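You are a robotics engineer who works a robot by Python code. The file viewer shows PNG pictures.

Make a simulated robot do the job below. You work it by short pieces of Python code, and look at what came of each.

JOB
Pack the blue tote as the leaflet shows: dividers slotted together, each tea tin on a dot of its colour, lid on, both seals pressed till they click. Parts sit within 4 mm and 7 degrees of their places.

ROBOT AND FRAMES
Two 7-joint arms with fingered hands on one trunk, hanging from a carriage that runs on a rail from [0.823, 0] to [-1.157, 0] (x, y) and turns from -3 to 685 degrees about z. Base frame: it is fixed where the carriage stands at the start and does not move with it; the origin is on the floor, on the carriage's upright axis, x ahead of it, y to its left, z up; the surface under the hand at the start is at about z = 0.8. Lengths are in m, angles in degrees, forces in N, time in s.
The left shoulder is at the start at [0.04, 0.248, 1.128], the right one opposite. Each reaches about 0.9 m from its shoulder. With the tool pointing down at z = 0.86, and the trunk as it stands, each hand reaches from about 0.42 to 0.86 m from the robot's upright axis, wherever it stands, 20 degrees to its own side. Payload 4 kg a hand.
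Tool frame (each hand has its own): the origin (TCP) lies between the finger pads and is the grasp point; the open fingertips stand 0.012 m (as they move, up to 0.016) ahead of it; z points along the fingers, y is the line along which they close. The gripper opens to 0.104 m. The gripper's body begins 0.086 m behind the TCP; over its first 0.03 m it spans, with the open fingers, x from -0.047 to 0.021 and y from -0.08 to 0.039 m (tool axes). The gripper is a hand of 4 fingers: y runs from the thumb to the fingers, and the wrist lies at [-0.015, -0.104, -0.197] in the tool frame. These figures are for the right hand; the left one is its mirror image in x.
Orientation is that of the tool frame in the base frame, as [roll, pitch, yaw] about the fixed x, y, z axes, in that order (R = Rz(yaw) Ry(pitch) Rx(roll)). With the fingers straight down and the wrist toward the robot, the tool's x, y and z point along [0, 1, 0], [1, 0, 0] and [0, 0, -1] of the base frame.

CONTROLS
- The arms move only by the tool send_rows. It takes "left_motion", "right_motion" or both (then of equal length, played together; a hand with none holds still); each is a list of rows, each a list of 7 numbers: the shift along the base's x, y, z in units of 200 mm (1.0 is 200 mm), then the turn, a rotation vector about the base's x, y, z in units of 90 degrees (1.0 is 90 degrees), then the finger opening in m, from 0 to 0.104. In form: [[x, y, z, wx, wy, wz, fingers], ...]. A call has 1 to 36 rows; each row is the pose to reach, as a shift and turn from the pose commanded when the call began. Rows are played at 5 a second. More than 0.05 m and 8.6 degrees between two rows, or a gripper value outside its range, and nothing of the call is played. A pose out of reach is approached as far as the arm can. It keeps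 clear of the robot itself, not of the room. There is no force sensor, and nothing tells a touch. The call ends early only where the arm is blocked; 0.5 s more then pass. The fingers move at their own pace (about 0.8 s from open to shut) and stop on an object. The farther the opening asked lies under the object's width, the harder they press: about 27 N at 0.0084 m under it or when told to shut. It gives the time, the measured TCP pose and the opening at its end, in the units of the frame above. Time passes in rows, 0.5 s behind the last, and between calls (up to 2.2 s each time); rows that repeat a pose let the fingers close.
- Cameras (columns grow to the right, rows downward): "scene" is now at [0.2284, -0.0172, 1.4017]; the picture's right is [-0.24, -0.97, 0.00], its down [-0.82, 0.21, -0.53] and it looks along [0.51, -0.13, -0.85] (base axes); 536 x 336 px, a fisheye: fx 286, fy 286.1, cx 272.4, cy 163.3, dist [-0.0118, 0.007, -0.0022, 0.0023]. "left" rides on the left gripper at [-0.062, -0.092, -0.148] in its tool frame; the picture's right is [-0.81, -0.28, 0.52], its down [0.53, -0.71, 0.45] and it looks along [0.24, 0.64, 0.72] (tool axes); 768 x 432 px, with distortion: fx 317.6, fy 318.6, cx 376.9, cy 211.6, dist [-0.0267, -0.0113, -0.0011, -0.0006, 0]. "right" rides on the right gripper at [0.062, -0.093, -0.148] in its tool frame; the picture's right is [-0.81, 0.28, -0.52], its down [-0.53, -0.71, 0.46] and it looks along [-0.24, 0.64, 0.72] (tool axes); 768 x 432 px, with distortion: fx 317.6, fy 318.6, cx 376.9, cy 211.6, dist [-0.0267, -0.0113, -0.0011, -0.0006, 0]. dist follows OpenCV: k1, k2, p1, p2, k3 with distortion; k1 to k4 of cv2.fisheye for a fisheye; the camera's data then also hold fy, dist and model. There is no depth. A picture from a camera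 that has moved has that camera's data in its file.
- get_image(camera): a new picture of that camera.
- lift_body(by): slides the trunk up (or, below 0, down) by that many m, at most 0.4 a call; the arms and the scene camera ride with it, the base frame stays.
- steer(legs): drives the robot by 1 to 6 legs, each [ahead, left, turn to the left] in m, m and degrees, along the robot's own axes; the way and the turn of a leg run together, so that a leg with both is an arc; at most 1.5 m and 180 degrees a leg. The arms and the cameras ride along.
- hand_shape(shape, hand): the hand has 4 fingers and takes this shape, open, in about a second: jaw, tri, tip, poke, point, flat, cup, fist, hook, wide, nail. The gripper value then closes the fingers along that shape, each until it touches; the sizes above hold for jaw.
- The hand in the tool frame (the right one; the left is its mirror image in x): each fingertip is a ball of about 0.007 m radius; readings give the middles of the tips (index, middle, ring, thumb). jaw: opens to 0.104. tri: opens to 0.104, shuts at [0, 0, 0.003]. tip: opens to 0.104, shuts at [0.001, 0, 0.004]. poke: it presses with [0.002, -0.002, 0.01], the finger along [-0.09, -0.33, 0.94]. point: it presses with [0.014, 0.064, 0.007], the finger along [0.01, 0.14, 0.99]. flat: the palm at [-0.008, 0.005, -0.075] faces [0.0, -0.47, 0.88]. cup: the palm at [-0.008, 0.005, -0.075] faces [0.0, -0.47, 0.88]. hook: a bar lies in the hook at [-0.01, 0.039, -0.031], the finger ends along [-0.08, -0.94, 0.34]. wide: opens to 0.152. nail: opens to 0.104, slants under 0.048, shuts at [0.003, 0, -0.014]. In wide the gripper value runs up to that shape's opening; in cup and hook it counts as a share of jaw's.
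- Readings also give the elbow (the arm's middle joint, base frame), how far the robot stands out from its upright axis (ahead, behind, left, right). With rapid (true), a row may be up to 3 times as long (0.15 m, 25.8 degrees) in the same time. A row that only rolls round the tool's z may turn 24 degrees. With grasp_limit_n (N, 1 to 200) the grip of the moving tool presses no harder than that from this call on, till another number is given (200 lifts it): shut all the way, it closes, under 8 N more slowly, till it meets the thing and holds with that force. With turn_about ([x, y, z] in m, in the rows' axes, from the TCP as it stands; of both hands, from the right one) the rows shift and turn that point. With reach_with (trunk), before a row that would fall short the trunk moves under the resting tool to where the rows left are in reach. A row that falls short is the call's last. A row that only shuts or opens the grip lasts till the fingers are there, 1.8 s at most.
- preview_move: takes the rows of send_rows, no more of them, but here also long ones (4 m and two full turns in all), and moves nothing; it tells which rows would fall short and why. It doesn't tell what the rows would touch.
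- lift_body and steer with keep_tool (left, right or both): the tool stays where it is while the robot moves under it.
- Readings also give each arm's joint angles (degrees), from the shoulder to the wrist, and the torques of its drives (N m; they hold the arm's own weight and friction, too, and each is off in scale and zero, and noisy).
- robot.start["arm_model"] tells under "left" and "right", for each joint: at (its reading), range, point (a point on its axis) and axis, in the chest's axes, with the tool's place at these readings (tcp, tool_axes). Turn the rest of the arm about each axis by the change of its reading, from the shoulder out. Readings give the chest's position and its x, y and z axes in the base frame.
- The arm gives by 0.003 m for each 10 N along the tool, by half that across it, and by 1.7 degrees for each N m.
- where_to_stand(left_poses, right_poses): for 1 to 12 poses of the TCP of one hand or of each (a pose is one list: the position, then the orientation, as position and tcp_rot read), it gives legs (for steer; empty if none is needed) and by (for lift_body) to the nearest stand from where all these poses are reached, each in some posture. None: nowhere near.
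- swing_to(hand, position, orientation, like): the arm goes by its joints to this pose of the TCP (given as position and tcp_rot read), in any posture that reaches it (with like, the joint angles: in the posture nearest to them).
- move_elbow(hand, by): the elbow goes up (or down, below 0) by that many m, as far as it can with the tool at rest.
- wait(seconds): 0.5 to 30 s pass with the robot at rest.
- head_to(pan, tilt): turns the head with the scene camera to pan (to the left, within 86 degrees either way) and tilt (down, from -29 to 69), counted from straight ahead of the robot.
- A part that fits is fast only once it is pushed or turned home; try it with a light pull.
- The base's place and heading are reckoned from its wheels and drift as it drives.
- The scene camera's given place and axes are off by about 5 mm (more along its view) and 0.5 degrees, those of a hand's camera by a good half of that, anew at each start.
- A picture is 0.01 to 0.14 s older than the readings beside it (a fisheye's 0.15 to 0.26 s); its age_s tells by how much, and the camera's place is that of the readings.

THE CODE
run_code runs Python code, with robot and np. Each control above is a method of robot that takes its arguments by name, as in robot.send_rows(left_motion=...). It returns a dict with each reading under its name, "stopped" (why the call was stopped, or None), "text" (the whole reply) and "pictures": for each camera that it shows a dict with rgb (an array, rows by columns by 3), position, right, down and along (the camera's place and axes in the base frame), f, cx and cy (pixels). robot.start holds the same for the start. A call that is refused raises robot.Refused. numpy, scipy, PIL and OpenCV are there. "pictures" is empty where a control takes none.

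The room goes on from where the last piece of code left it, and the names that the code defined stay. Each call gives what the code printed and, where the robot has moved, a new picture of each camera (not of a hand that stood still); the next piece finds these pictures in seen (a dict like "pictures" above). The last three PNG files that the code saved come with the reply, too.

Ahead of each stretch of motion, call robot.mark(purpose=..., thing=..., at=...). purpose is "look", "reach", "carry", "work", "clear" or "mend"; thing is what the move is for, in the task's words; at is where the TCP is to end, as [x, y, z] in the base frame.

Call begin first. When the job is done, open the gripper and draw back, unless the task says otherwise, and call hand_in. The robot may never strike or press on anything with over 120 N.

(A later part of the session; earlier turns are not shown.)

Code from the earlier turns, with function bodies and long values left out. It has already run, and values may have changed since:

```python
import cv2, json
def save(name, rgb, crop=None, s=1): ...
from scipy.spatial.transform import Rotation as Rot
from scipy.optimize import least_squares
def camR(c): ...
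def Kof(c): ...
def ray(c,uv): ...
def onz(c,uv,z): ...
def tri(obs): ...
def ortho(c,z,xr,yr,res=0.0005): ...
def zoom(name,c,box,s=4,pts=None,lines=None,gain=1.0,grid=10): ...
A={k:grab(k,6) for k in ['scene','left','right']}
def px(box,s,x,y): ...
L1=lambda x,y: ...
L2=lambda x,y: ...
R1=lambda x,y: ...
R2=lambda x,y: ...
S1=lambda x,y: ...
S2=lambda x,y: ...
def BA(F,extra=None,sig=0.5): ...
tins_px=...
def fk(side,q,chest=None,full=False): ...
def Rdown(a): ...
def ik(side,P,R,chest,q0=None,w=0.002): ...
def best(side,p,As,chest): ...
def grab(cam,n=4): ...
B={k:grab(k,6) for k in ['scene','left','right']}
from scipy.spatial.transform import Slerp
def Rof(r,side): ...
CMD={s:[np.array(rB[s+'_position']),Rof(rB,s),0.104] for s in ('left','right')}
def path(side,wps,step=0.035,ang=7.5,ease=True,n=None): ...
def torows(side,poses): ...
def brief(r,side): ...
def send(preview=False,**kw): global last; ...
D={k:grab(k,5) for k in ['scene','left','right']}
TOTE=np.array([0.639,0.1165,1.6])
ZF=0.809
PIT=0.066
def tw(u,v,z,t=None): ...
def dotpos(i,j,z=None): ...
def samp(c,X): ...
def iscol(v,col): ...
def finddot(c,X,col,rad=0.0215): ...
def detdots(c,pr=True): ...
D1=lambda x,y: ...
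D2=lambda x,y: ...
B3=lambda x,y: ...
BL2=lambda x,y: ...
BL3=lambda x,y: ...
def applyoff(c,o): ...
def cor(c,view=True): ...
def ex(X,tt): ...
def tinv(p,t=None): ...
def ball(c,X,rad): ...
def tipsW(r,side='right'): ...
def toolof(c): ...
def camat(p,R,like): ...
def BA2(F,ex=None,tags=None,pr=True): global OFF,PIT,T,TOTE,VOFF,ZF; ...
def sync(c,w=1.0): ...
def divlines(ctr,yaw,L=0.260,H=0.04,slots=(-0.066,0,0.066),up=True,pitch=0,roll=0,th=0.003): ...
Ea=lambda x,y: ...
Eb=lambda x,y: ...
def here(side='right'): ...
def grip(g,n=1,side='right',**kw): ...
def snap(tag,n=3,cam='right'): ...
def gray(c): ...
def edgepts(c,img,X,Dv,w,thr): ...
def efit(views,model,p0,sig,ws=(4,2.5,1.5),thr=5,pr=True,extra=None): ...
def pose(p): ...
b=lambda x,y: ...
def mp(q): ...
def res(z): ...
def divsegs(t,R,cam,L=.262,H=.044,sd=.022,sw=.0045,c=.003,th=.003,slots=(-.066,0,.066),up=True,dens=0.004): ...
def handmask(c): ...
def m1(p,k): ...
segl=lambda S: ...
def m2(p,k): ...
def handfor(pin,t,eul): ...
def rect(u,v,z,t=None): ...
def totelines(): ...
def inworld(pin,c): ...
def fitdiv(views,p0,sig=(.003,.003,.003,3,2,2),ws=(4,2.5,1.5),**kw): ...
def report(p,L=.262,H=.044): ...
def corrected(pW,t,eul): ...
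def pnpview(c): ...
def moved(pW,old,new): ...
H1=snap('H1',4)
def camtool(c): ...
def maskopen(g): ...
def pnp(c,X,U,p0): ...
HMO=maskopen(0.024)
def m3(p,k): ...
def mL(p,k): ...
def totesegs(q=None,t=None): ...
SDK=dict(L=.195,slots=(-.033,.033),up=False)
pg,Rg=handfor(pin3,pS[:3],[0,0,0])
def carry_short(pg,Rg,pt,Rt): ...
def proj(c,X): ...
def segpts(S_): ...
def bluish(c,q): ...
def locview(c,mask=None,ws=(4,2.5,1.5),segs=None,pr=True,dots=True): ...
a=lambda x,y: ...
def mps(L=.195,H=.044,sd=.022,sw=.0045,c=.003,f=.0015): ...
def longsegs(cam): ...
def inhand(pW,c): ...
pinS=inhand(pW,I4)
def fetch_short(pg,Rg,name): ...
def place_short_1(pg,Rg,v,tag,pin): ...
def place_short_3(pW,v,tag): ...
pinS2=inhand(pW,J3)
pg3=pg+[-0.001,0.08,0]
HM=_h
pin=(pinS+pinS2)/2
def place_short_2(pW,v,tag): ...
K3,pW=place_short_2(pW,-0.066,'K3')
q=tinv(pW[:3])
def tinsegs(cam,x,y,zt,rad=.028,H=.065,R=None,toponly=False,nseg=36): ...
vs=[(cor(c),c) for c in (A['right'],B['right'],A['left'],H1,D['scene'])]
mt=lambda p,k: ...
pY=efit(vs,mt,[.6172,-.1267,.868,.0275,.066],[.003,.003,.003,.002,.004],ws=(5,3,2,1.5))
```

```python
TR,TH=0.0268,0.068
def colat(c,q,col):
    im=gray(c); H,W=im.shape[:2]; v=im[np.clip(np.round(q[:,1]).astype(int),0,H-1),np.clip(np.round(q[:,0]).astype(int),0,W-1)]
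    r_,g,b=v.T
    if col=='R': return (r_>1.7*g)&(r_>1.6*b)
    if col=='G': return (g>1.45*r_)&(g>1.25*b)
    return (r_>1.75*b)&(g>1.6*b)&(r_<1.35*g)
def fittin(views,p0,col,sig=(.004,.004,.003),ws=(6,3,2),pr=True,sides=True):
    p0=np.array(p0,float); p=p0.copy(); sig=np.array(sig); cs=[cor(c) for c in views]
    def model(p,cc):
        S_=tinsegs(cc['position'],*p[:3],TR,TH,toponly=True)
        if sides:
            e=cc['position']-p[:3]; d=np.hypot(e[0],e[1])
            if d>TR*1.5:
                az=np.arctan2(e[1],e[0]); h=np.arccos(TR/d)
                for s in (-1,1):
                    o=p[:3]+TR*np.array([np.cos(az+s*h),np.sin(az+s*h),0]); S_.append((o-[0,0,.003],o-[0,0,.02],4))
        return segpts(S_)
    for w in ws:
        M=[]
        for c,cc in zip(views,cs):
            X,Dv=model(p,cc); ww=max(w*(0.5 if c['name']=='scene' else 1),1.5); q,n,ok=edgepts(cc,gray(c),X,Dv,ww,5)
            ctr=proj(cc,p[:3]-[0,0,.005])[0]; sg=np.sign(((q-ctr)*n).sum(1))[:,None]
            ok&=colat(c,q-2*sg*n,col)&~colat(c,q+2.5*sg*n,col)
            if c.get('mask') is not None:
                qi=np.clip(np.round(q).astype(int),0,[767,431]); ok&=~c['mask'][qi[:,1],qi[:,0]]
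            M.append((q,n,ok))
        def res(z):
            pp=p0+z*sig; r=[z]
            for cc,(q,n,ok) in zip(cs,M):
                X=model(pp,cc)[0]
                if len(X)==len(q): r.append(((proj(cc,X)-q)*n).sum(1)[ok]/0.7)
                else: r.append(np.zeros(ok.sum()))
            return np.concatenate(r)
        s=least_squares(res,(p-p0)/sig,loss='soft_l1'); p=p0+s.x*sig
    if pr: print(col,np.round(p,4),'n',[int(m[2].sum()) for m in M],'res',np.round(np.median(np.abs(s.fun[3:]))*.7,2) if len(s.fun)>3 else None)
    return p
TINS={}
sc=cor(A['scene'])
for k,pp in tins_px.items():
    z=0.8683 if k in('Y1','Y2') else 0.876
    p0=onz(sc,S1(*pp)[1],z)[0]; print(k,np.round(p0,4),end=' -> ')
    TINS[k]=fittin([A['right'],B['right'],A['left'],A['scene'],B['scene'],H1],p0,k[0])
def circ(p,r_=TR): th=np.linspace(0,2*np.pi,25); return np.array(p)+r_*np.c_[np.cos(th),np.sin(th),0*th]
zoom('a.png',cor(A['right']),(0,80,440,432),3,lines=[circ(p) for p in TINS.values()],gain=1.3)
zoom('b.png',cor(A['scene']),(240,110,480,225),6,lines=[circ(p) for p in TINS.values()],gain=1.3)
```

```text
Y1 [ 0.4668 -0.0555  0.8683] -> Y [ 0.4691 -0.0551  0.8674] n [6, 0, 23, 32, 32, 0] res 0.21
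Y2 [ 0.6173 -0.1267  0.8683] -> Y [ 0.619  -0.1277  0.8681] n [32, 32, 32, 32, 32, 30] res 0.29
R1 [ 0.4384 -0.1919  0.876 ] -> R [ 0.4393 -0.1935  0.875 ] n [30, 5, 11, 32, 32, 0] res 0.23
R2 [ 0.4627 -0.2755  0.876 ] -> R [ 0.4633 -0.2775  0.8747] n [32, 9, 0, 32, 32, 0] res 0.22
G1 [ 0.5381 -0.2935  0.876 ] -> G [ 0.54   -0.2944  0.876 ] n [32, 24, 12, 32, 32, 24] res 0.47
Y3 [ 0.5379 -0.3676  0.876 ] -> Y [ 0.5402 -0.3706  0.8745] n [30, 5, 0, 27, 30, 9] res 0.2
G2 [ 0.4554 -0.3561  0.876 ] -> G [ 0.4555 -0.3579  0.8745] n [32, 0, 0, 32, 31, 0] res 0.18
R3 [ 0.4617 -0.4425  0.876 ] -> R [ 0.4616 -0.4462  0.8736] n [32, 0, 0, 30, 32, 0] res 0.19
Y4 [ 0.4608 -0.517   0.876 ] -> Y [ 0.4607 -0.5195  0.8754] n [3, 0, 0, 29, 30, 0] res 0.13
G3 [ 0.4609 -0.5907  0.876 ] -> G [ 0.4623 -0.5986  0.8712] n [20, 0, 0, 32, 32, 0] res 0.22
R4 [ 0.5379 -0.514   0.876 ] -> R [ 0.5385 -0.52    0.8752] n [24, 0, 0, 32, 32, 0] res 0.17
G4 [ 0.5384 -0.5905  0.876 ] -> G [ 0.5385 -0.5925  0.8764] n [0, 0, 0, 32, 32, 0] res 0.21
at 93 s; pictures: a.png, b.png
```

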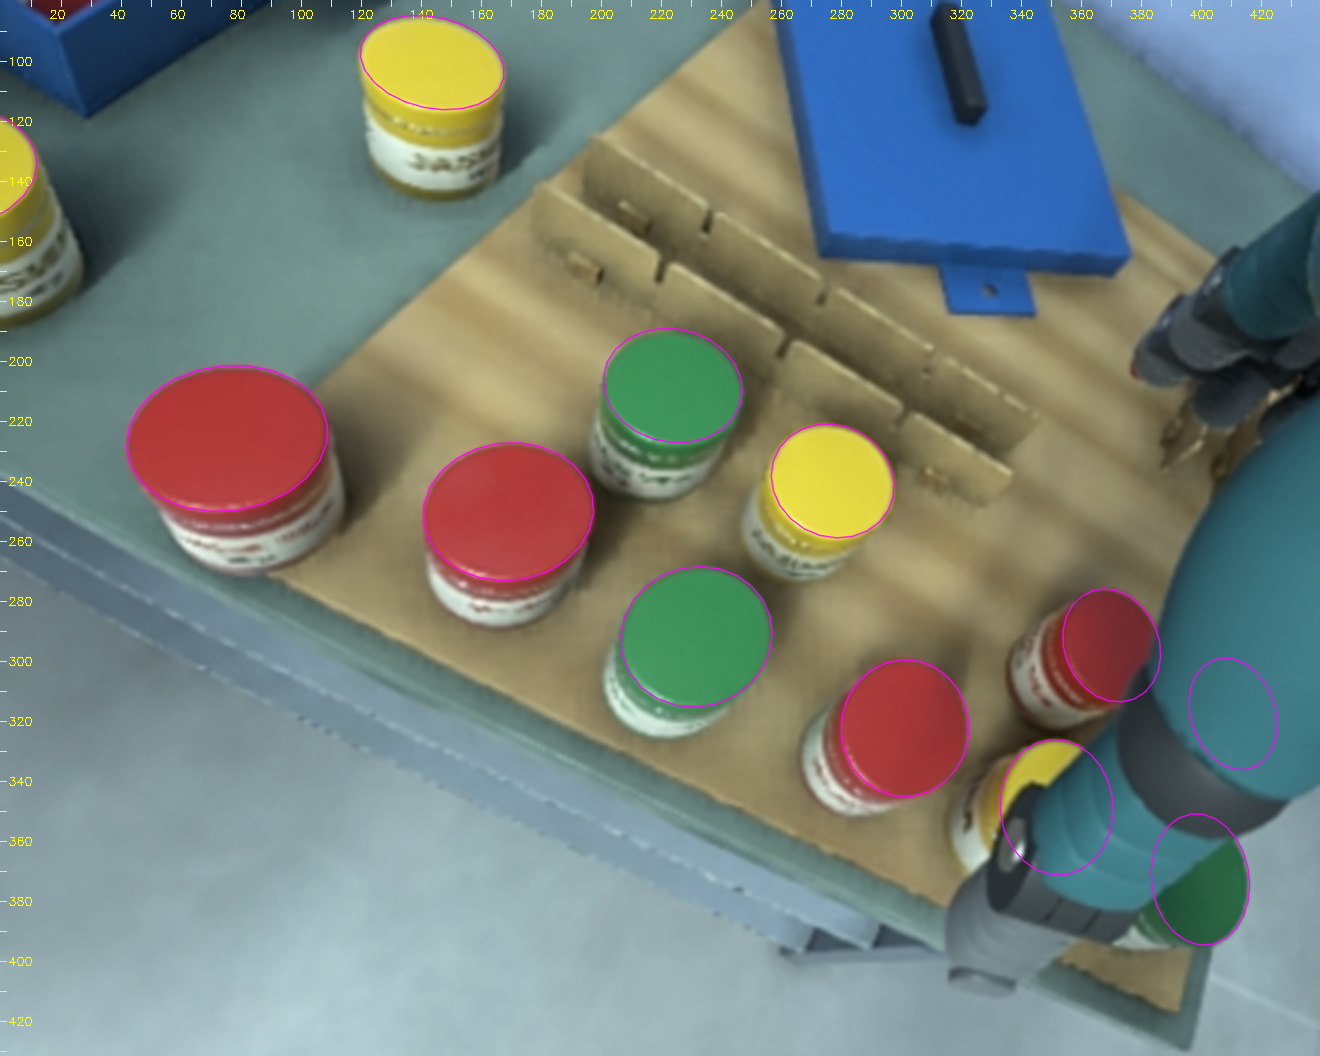

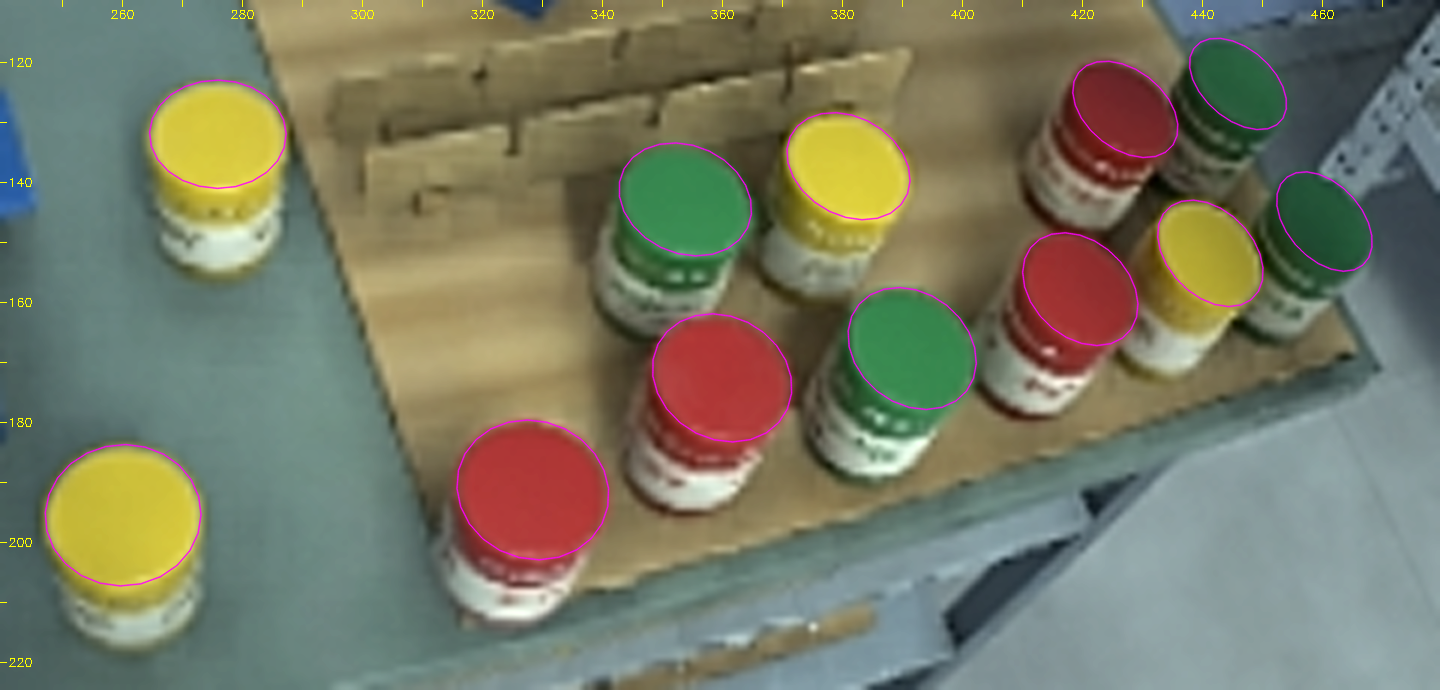

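```python
for k in TINS:
    z=0.868 if k in('Y1','Y2') else 0.875
    TINS[k]=fittin([A['right'],B['right'],A['left'],A['scene'],B['scene'],H1],np.r_[TINS[k][:2],z],k[0],sig=(.004,.004,.0003),pr=False); print(k,TINS[k],end='; ')
print()
def best2(p,As,chest):
    o=[]
    for a in As:
        m=[]
        for z in (0.863,0.95):
            q,e,mg=ik('right',np.r_[p[:2],z],Rdown(a),chest,q0=[30,50,-20,80,60,-60,20]); m.append(-e*1000 if e>0.002 else mg)
        o.append('%.0f'%min(m))
    return '/'.join(o)
for lz in (.2,.25,.3):
    ch=(np.array([.119,0,1.128+lz]),9.87)
    print(lz,' '.join(k+':'+best2(TINS[k],[45,70,90] if k in('R1','R2','Y1','G2') else [45],ch) for k in TINS),'|',' '.join(f'{i}{j}:'+best2(dotpos(i,j),[46.7],ch) for i,j in((0,0),(2,0),(2,1),(0,3))))
```

```text
Y1 [ 0.469  -0.0552  0.8679]; Y2 [ 0.619  -0.1277  0.8681]; R1 [ 0.4393 -0.1935  0.875 ]; R2 [ 0.4633 -0.2776  0.8749]; G1 [ 0.5402 -0.2945  0.8755]; Y3 [ 0.54   -0.3704  0.8748]; G2 [ 0.4554 -0.3578  0.8749]; R3 [ 0.4612 -0.4458  0.8748]; Y4 [ 0.4608 -0.52    0.875 ]; G3 [ 0.4613 -0.5958  0.8747]; R4 [ 0.5386 -0.5202  0.875 ]; G4 [ 0.5392 -0.5941  0.875 ]; 
0.2 Y1:4/9/15 Y2:25 R1:-9/4/9 R2:5/12/18 G1:17 Y3:25 G2:12/19/25 R3:16 Y4:12 G3:6 R4:5 G4:26 | 00:31 20:22 21:34 03:26
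0.25 Y1:10/15/20 Y2:31 R1:4/10/15 R2:11/18/23 G1:23 Y3:30 G2:18/13/30 R3:0 Y4:0 G3:17 R4:20 G4:9 | 00:29 20:16 21:30 03:31
0.3 Y1:18/22/27 Y2:37 R1:12/17/22 R2:19/25/30 G1:30 Y3:36 G2:25/24/29 R3:12 Y4:6 G3:2 R4:0 G4:36 | 00:25 20:-4 21:24 03:38
at 93 s; pictures: none, as the robot has not moved
```

```python
p,R=here()
robot.mark(purpose='clear',thing='short divider',at=list(p+[0,0,0.15]))
r=send(right=[(p,R,0.024),(p+[0,0,0.012],R,0.024),(p+[0,0,0.03],R,0.024)])
r=robot.lift_body(by=0.12); print(r['stopped'])
for s in CMD: CMD[s][0]=CMD[s][0]+[0,0,0.12]
robot.mark(purpose='reach',thing='red tea tin',at=list(TINS['R1']-[0,0,0.007]))
r=robot.hand_shape(shape='tip',hand='right'); print(r['text']); CMD['right'][2]=0.104
print(brief(r,'right'))
L1v=snap('L1v',4); sync(L1v,0); locview(L1v,maskopen(0.1))
L1l=snap('L1l',4,'left'); save('c.png',L1l['rgb'],(300,0,700,300),4)
```

```text
t=95.0 n=3 right p=[0.6368 0.05   0.8624] dp(mm)=[1.2 0.3 0.4] drot=[ 0.42  0.11 -0.09] gap=0.0216 q=[44.3, 25.8, -54.1, 81.1, 83.5, -71.3, -61.4] elbow=[0.4439, -0.3159, 1.0549]
None
time_s: 97.9
left_position: [0.4308, 0.381, 1.1686]
left_tcp_rot: [179.8, -0.1, 67.8]
left_finger_gap: 0.0605
left_shape: jaw
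left_fingertips: [[-0.0063, 0.0375, 0.005], [0.0107, 0.0371, 0.0033], [0.0282, 0.0381, -0.0003], [0.0001, -0.0382, 0.003]]
left_joint angles: [50.3, 107.8, -57.0, 140.3, 90.0, -40.9, 5.2]
left_joint torques: [2.92, 6.65, 5.36, 0.3, 0.25, 0.51, 0.05]
left_elbow: [0.0166, 0.556, 1.4354]
right_position: [0.635, 0.0489, 0.9825]
right_tcp_rot: [176.3, 0.2, -162.9]
right_finger_gap: 0.0924
right_shape: tip
right_fingertips: [[0.0006, 0.058, 0.0028], [-0.009, -0.0048, -0.0443], [-0.0255, -0.0075, -0.051], [0.0005, -0.0575, 0.003]]
right_joint angles: [44.9, 26.1, -54.8, 81.2, 84.1, -71.0, -61.2]
right_joint torques: [17.03, 0.7, 8.45, 3.55, 0.45, 0.27, 0.08]
right_elbow: [0.4464, -0.3162, 1.172]
trunk travel left (down, up): [-0.5, 0.263]
robot x, y, heading: [0.1201, -0.0024, 9.7]
stands out: [0.602, 0.094, 0.64, 0.452]
chest position: [0.1197, -0.0006, 1.3754]
chest axes: [[0.9852, 0.1715, 0.0], [-0.1715, 0.9852, 0.0], [0.0, 0.0, 1.0]]
head pan, tilt: [-25.0, 63.0]
right p=[0.635  0.0489 0.9825] dp(mm)=[-0.6 -0.8  0.5] drot=[ 0.26 -0.04 -0.09] gap=0.0924 q=[44.9, 26.1, -54.8, 81.2, 84.1, -71.0, -61.2] elbow=[0.4464, -0.3162, 1.172]
cam-tool minus cmd mm [-1.  -0.5  1.2] deg [ 0.23 -0.12 -0.18]
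L1v 3 dots 95 edge pts; view off [-0.3  0.4  2.2] [0.03 0.05 0.06]
at 98 s; pictures: scene, right, left, c.png
```

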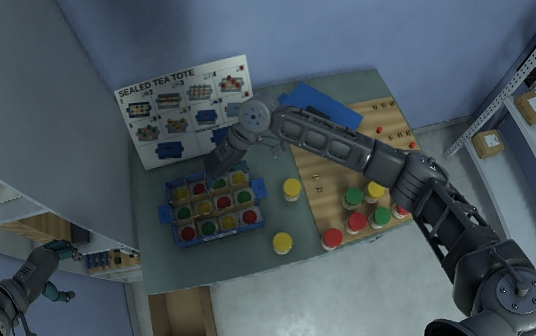

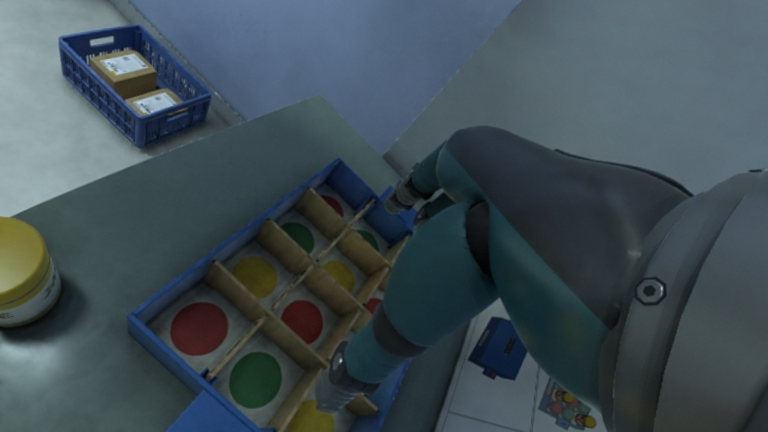

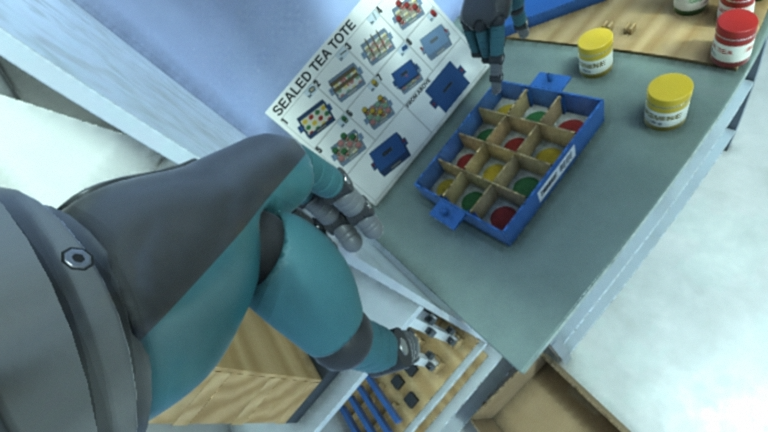

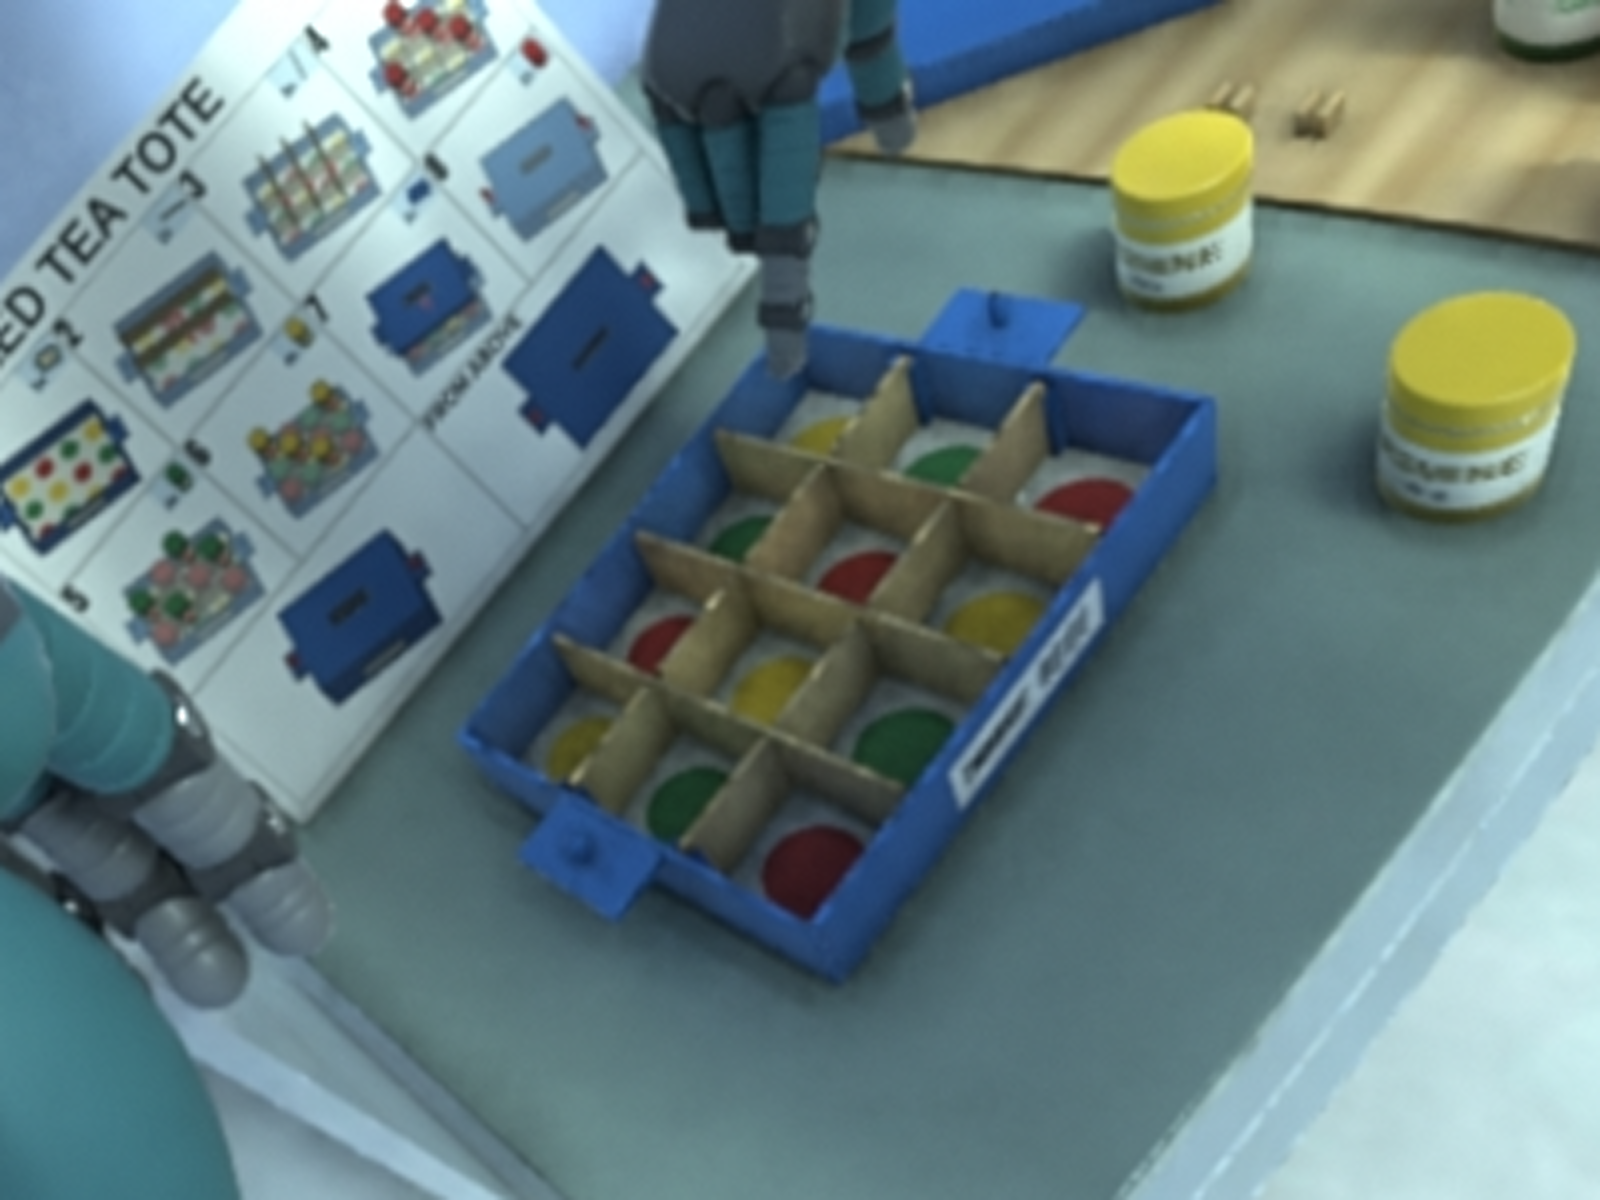

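```python
def setg(pr,g): return [(p,R,g) for p,R,_ in pr]
GO=0.072; DZ=0.008
t=TINS['R1']; pg=t-[0,0,DZ]
robot.mark(purpose='reach',thing='red tea tin',at=list(pg))
CMD['right'][2]=GO
pr=path('right',[(pg+[0.02,0.025,0.065],Rdown(78),GO,0.042),(pg+[0,0,0.04],Rdown(75),GO,0.025)])
send(preview=True,right=pr); r=send(right=pr); print(r['right_fingertips'])
M1=snap('M1',3); sync(M1,0)
def masktip():
    m=np.zeros((432,768),np.uint8)
    cv2.fillPoly(m,[np.array([[768,165],[700,185],[600,150],[480,120],[440,135],[385,175],[362,215],[372,236],[400,240],[385,295],[350,310],[326,335],[326,372],[380,378],[425,362],[492,305],[530,375],[600,420],[600,432],[768,432]])],1); return m>0
MT=masktip(); M1['mask']=MT
p=fittin([M1],t,'R',sig=(.004,.004,.0005))
zoom('a.png',cor(M1),(150,130,560,432),3.5,lines=[circ(p)]+[ball(cor(M1),X,.007) for X in (camtool(M1)[0]+np.array(r['right_fingertips'])@camtool(M1)[1].T)[[0,3]]],gain=1.3)
```

```text
11 rows: every row is in reach
right fingertips at the last pose, as now bent (base frame): [[0.453, -0.137, 0.905], [0.447, -0.2, 0.954], [0.461, -0.207, 0.963], [0.424, -0.251, 0.905]]
t=101.0 n=11 right p=[ 0.4375 -0.1939  0.9072] dp(mm)=[-1.8 -0.4  0.2] drot=[ 0.21 -0.37  0.3 ] gap=0.0724 q=[-1.3, 81.7, -49.2, 127.2, 65.8, -22.9, -26.7] elbow=[0.275, -0.5474, 1.3073]
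[[-0.0003, 0.043, 0.0034], [-0.0086, -0.0034, -0.0466], [-0.0249, -0.0066, -0.0552], [-0.0004, -0.0429, 0.0028]]
cam-tool minus cmd mm [-2.2 -1.8  0.7] deg [ 0.02 -0.44  0.17]
R [ 0.4399 -0.1944  0.8749] n [20] res 0.1
at 101 s; pictures: scene, right, a.png
```

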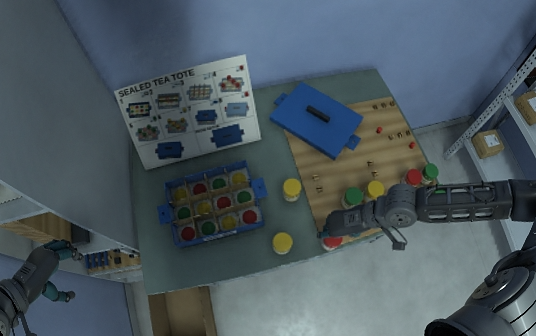

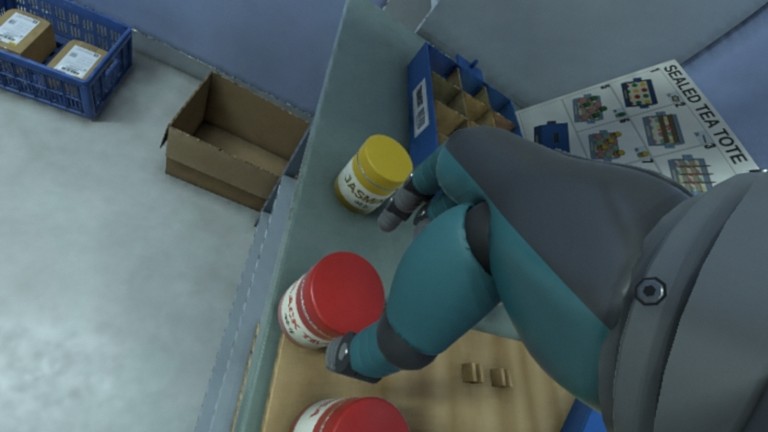

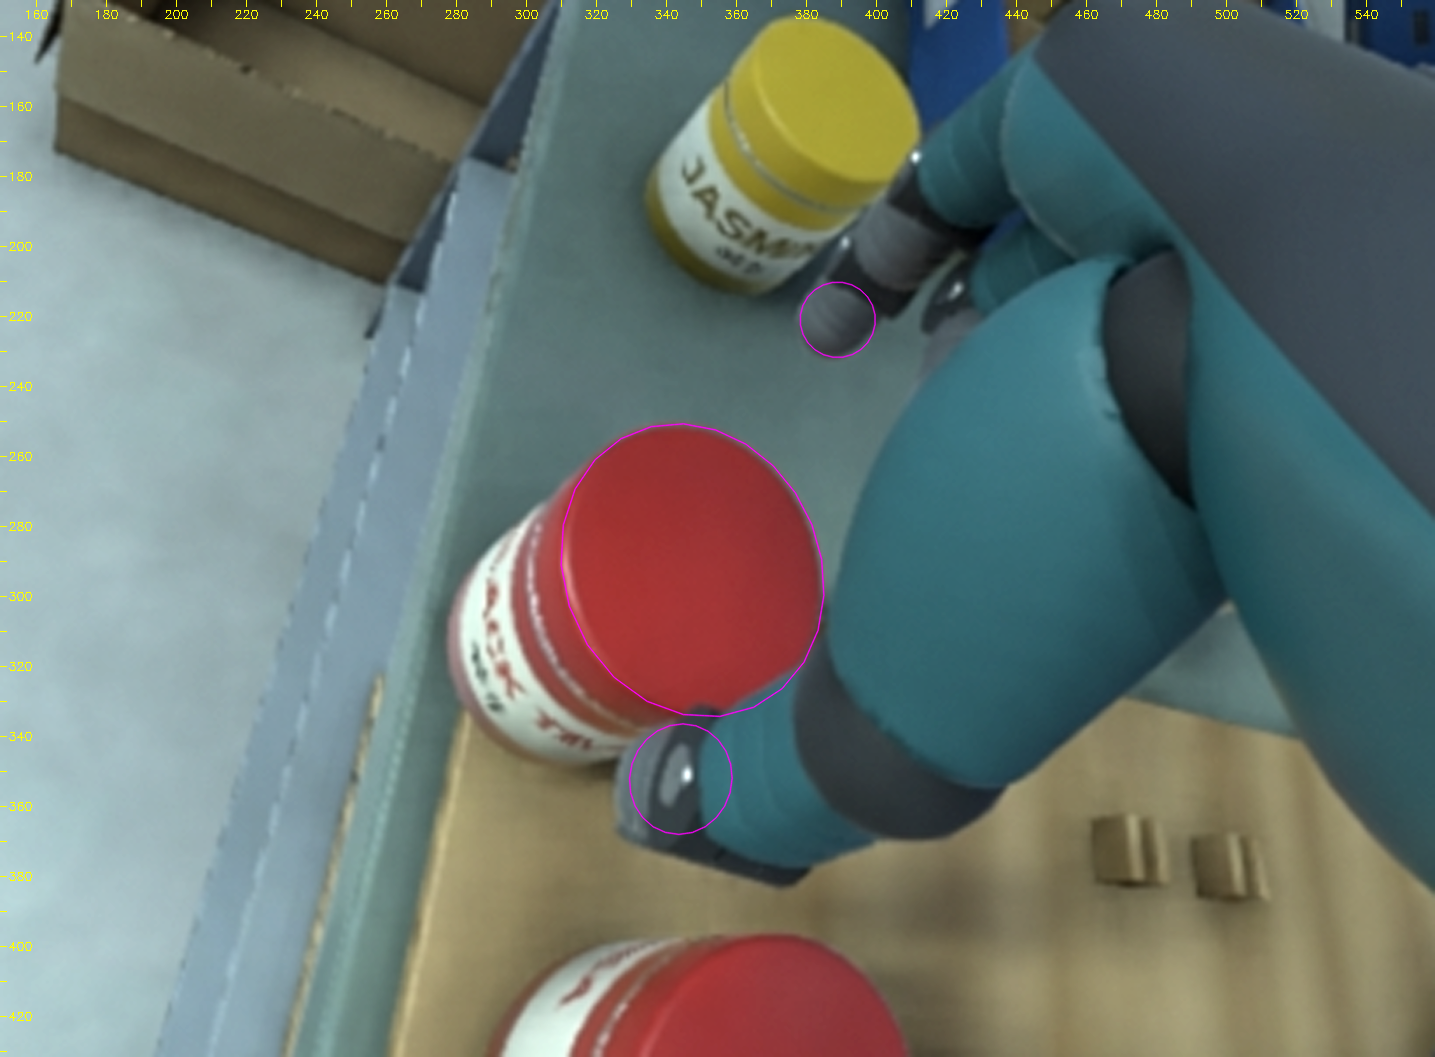

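```python
pg=p-[0,0,DZ]-camtool(M1)[0]+CMD['right'][0]; Rg=CMD['right'][1]
robot.mark(purpose='reach',thing='red tea tin',at=list(pg))
pr=path('right',[(pg+[0,0,0.022],Rg,GO,0.02),(pg,Rg,GO,0.018)])
r=send(right=pr+[pr[-1],(pg,Rg,0.0)],grasp_limit_n=14); print(r['right_fingertips'])
M2=snap('M2',3); sync(M2,0)
zoom('a.png',cor(M2),(230,150,500,400),5,gain=1.3)
```

```text
t=103.8 n=6 right p=[ 0.4404 -0.1913  0.8649] dp(mm)=[-1.8  1.3 -1.3] drot=[ 0.12 -0.34  0.3 ] gap=0.0494 q=[-1.1, 75.0, -51.2, 120.1, 65.8, -23.0, -31.8] elbow=[0.2686, -0.5365, 1.2662]
[[0.0003, 0.0323, 0.0047], [-0.0095, -0.0041, -0.0487], [-0.0254, -0.0065, -0.0575], [0.0002, -0.0326, 0.0027]]
cam-tool minus cmd mm [-2.2 -1.3 -0.4] deg [-0.03 -0.33  0.2 ]
at 104 s; pictures: scene, right, a.png
```

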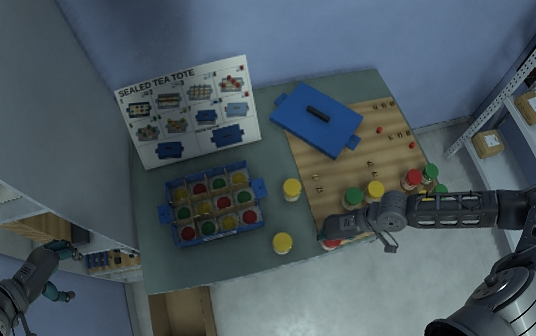

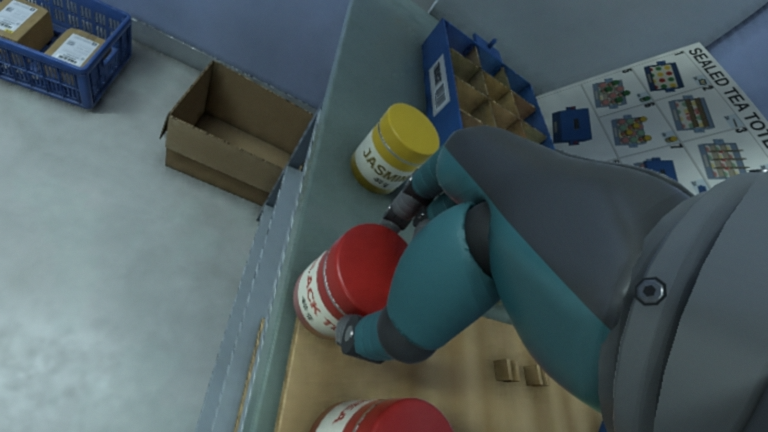

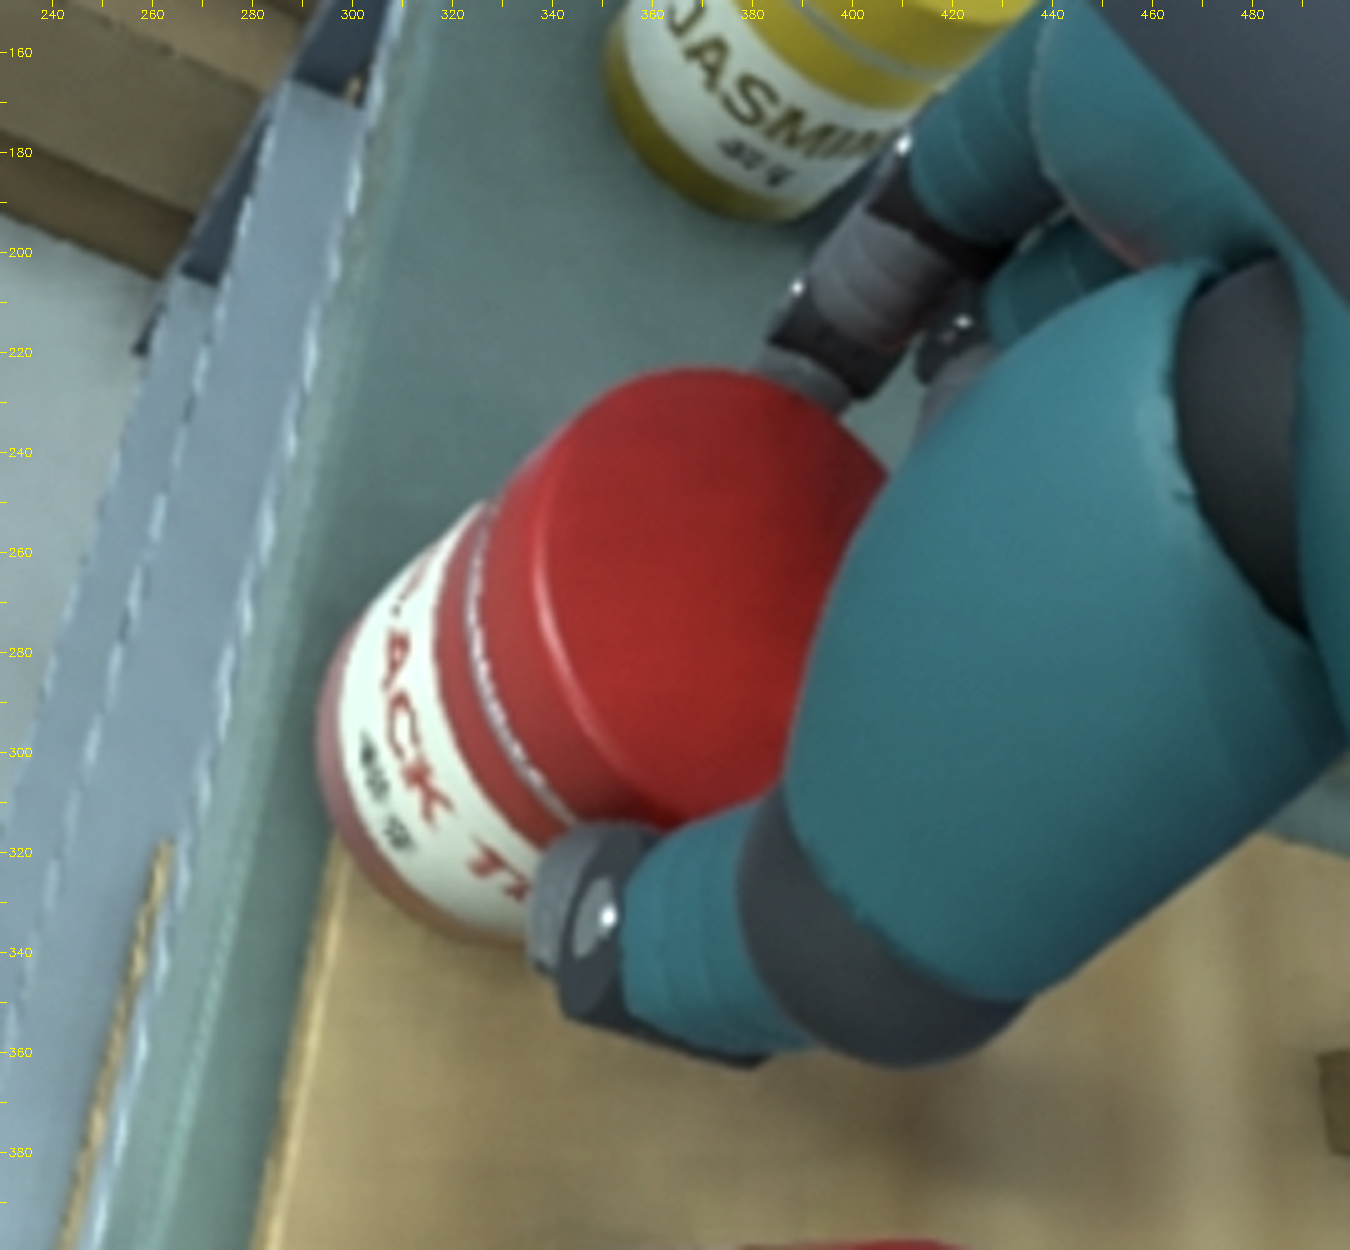

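```python
def tinmodel(cam,p,h1=.024,h2=.0595,H=TH,rad=TR):
    t=np.array(p[:3]); R=Rot.from_euler('xy',p[3:5],degrees=True).as_matrix()
    e=R.T@(cam-t); dist=np.hypot(e[0],e[1]); az=np.arctan2(e[1],e[0]); half=np.arccos(min(rad/dist,1.0)); S_=[]
    pt=lambda a,z,r_=rad:R@np.array([r_*np.cos(a),r_*np.sin(a),z])+t
    def arc(a0,a1,z,n,r_=rad):
        for am in np.linspace(a0,a1,n):
            d=R@np.array([-np.sin(am),np.cos(am),0])*.001; S_.append((pt(am,z,r_)-d,pt(am,z,r_)+d,1))
    arc(az+half,az+2*np.pi-half,-.0006,36,rad-.0004)
    arc(az-half*.85,az+half*.85,-h1,20); arc(az-half*.85,az+half*.85,-h2,20); arc(az-half*.9,az+half*.9,-H+.0006,20,rad-.0005)
    for s in (-1,1): S_.append((pt(az+s*half,-.003),pt(az+s*half,-H+.003),14))
    return S_
def maskheld():
    m=np.zeros((432,768),np.uint8)
    cv2.fillPoly(m,[np.array([[768,165],[700,185],[600,150],[480,120],[440,135],[400,180],[376,220],[398,234],[404,246],[388,275],[383,305],[360,312],[345,311],[332,322],[332,346],[342,357],[380,367],[425,366],[492,305],[530,375],[600,420],[600,432],[768,432]])],1); return m>0
MH=maskheld(); M2['mask']=MH; c2=cor(M2); H1['mask']=HMO; M1['mask']=MT
vs=[(c2,M2),(cor(M1),M1)]
def mm(q,k): return tinmodel(vs[k][0]['position'],np.r_[q[3*k:3*k+3],0,0],*q[6:10])
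q=efit(vs,mm,np.r_[p,p,.024,.059,.068,TR],[.003,.003,.002]*2+[.003,.003,.002,.0003],ws=(3,2,1.5))
zoom('a.png',c2,(270,200,430,360),7,lines=segl(mm(q,0)),gain=1.3)
print(camtool(M2)[0])
```

```text
fit n [74, 94] of [124, 124] med res px 0.16 
 p [ 0.44   -0.193   0.8755  0.44   -0.1943  0.8747  0.0252  0.0557  0.067   0.0269] 
 sd [0.0006 0.0006 0.001  0.0006 0.0005 0.0013 0.0005 0.0007 0.0008 0.0002]
[ 0.44   -0.1939  0.8659]
at 104 s; pictures: a.png
```

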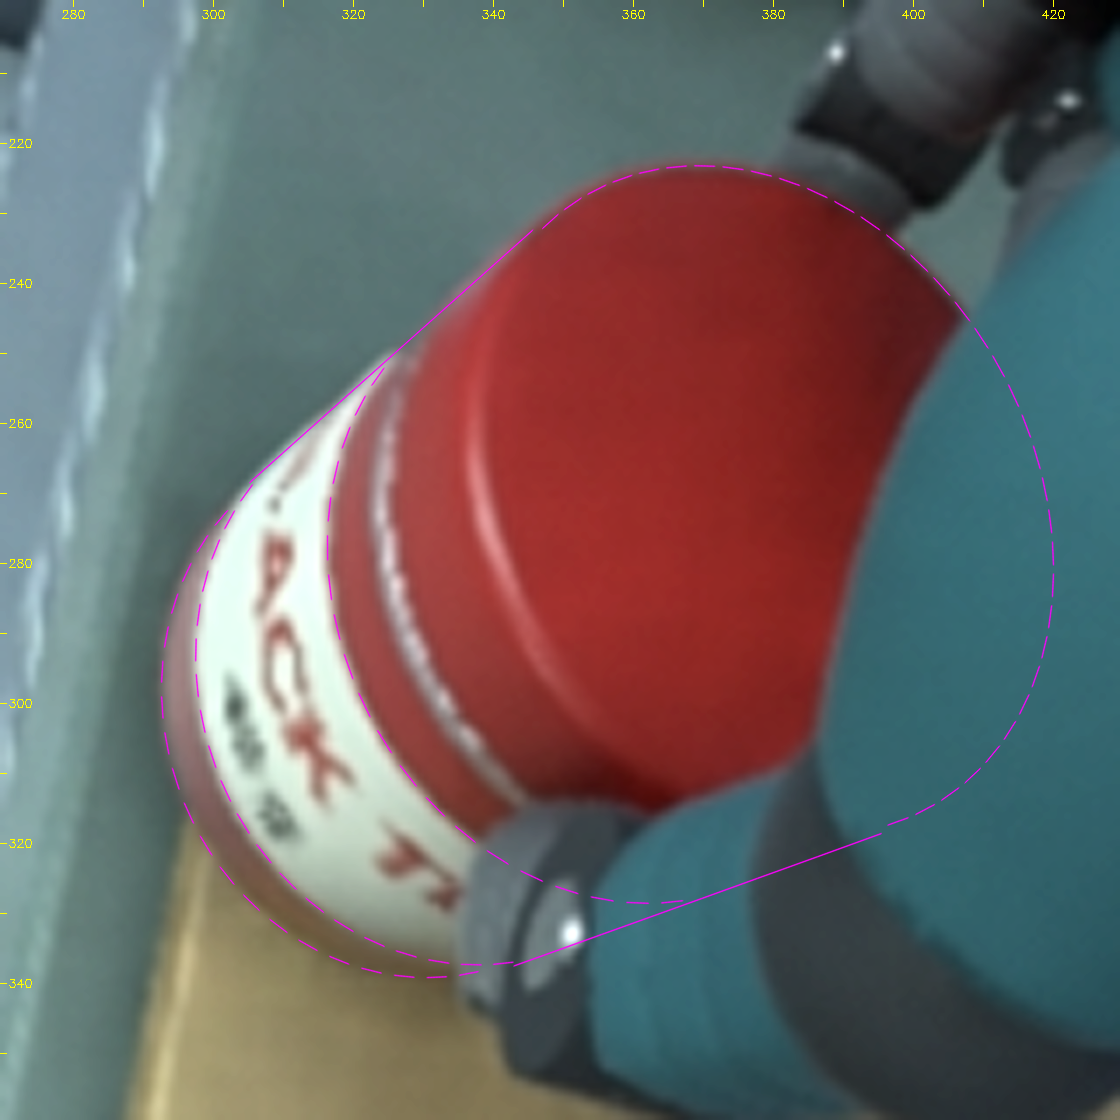

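```python
TH=0.067; TK=dict(h1=.0252,h2=.0557,H=.067,rad=.0269)
AT=45+TOTE[2]
def cell(i,j,ztop): return tw((i-1)*PIT,(1.5-j)*PIT,ztop)
def heldtin(c,tips,pr=True,mask=None):
    c['mask']=MH if mask is None else mask; cc=cor(c); pt_,Rt_=camtool(c); tips=np.array(tips); mid=(tips[0]+tips[3])/2
    p0=np.r_[pt_+Rt_@np.array([0,0,-0.009]),0,0]
    def extra(p):
        t=np.array(p[:3]); R=Rot.from_euler('xy',p[3:5],degrees=True).as_matrix(); g=Rt_.T@(t+R@[0,0,-0.0125]-pt_)
        return [(g[1]-mid[1])/0.0008]
    m=lambda p,k:tinmodel(cc['position'],p,**TK)
    p=efit([(cc,c)],m,p0,[.003,.003,.002,3,3],ws=(4,2.5,1.5),pr=False,extra=extra)
    R=Rot.from_euler('xy',p[3:5],degrees=True).as_matrix(); bot=p[:3]+R@[0,0,-TH]
    if pr: print('tin top',np.round(p[:3],4),'tilt',np.round(p[3:5],1),'in tool mm',np.round(Rt_.T@(p[:3]-pt_)*1000,1))
    return p,bot,m
def carry_tin(i,j,name,ztr=0.95):
    p,R=here(); tgt=cell(i,j,ZF+TH+0.046+0.010)-[0,0,0.009]; Rt=Rdown(AT)
    robot.mark(purpose='carry',thing=name,at=list(cell(i,j,ZF+TH-0.009)))
    d=tgt-p; d[2]=0; d/=np.linalg.norm(d); Rs=Slerp([0,1],Rot.from_matrix([R,Rt]))
    return path('right',[(p+[0,0,0.02],R,0,0.02),(np.r_[(p+0.004*d)[:2],ztr-0.014],R,0,0.035),(np.r_[(p+0.05*d)[:2],ztr],Rs(0.15).as_matrix(),0,0.04),(np.r_[(tgt-0.04*d)[:2],ztr],Rs(0.95).as_matrix(),0,0.045),(np.r_[tgt[:2],ztr-0.012],Rt,0,0.03),(tgt,Rt,0,0.02)])
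pr=carry_tin(2,1,'red tea tin'); send(preview=True,right=pr)
r=send(right=pr); print(r['right_fingertips'])
M3=snap('M3',3); sync(M3,0); locview(M3,MH)
pT,bot,m=heldtin(M3,r['right_fingertips']); print('top err',np.round((pT[:3]-cell(2,1,ZF+TH))*1000,1),'bottom err',np.round((bot-cell(2,1,ZF))*1000,1))
zoom('a.png',cor(M3),(140,130,500,432),4,lines=segl(m(pT,0))+segl(totesegs()),gain=1.4)
```

```text
15 rows: every row is in reach
right fingertips at the last pose, as now bent (base frame): [[0.729, 0.175, 0.915], [0.711, 0.143, 0.968], [0.721, 0.13, 0.976], [0.685, 0.129, 0.916]]
t=107.2 n=15 right p=[0.7049 0.1543 0.9168] dp(mm)=[-2.4  2.  -1.6] drot=[ 0.15 -0.28  0.12] gap=0.0474 q=[39.5, 5.0, -52.2, 66.4, 28.0, -53.2, 8.2] elbow=[0.4186, -0.2031, 1.1401]
[[0.0003, 0.0323, 0.0047], [-0.0094, -0.0035, -0.0583], [-0.0239, -0.0038, -0.0657], [-0.0015, -0.031, 0.0035]]
cam-tool minus cmd mm [-2.4  0.4 -0.3] deg [ 0.07 -0.15 -0.13]
M3 4 dots 67 edge pts; view off [-1.  -1.1  2.1] [ 0.01 -0.06  0.16]
tin top [0.7062 0.1552 0.9255] tilt [-0.2  0.2] in tool mm [-0.3  0.9 -9.1]
top err [-1.2  2.9 54.1] bottom err [-1.4  2.7 54.1]
at 107 s; pictures: scene, right, a.png
```

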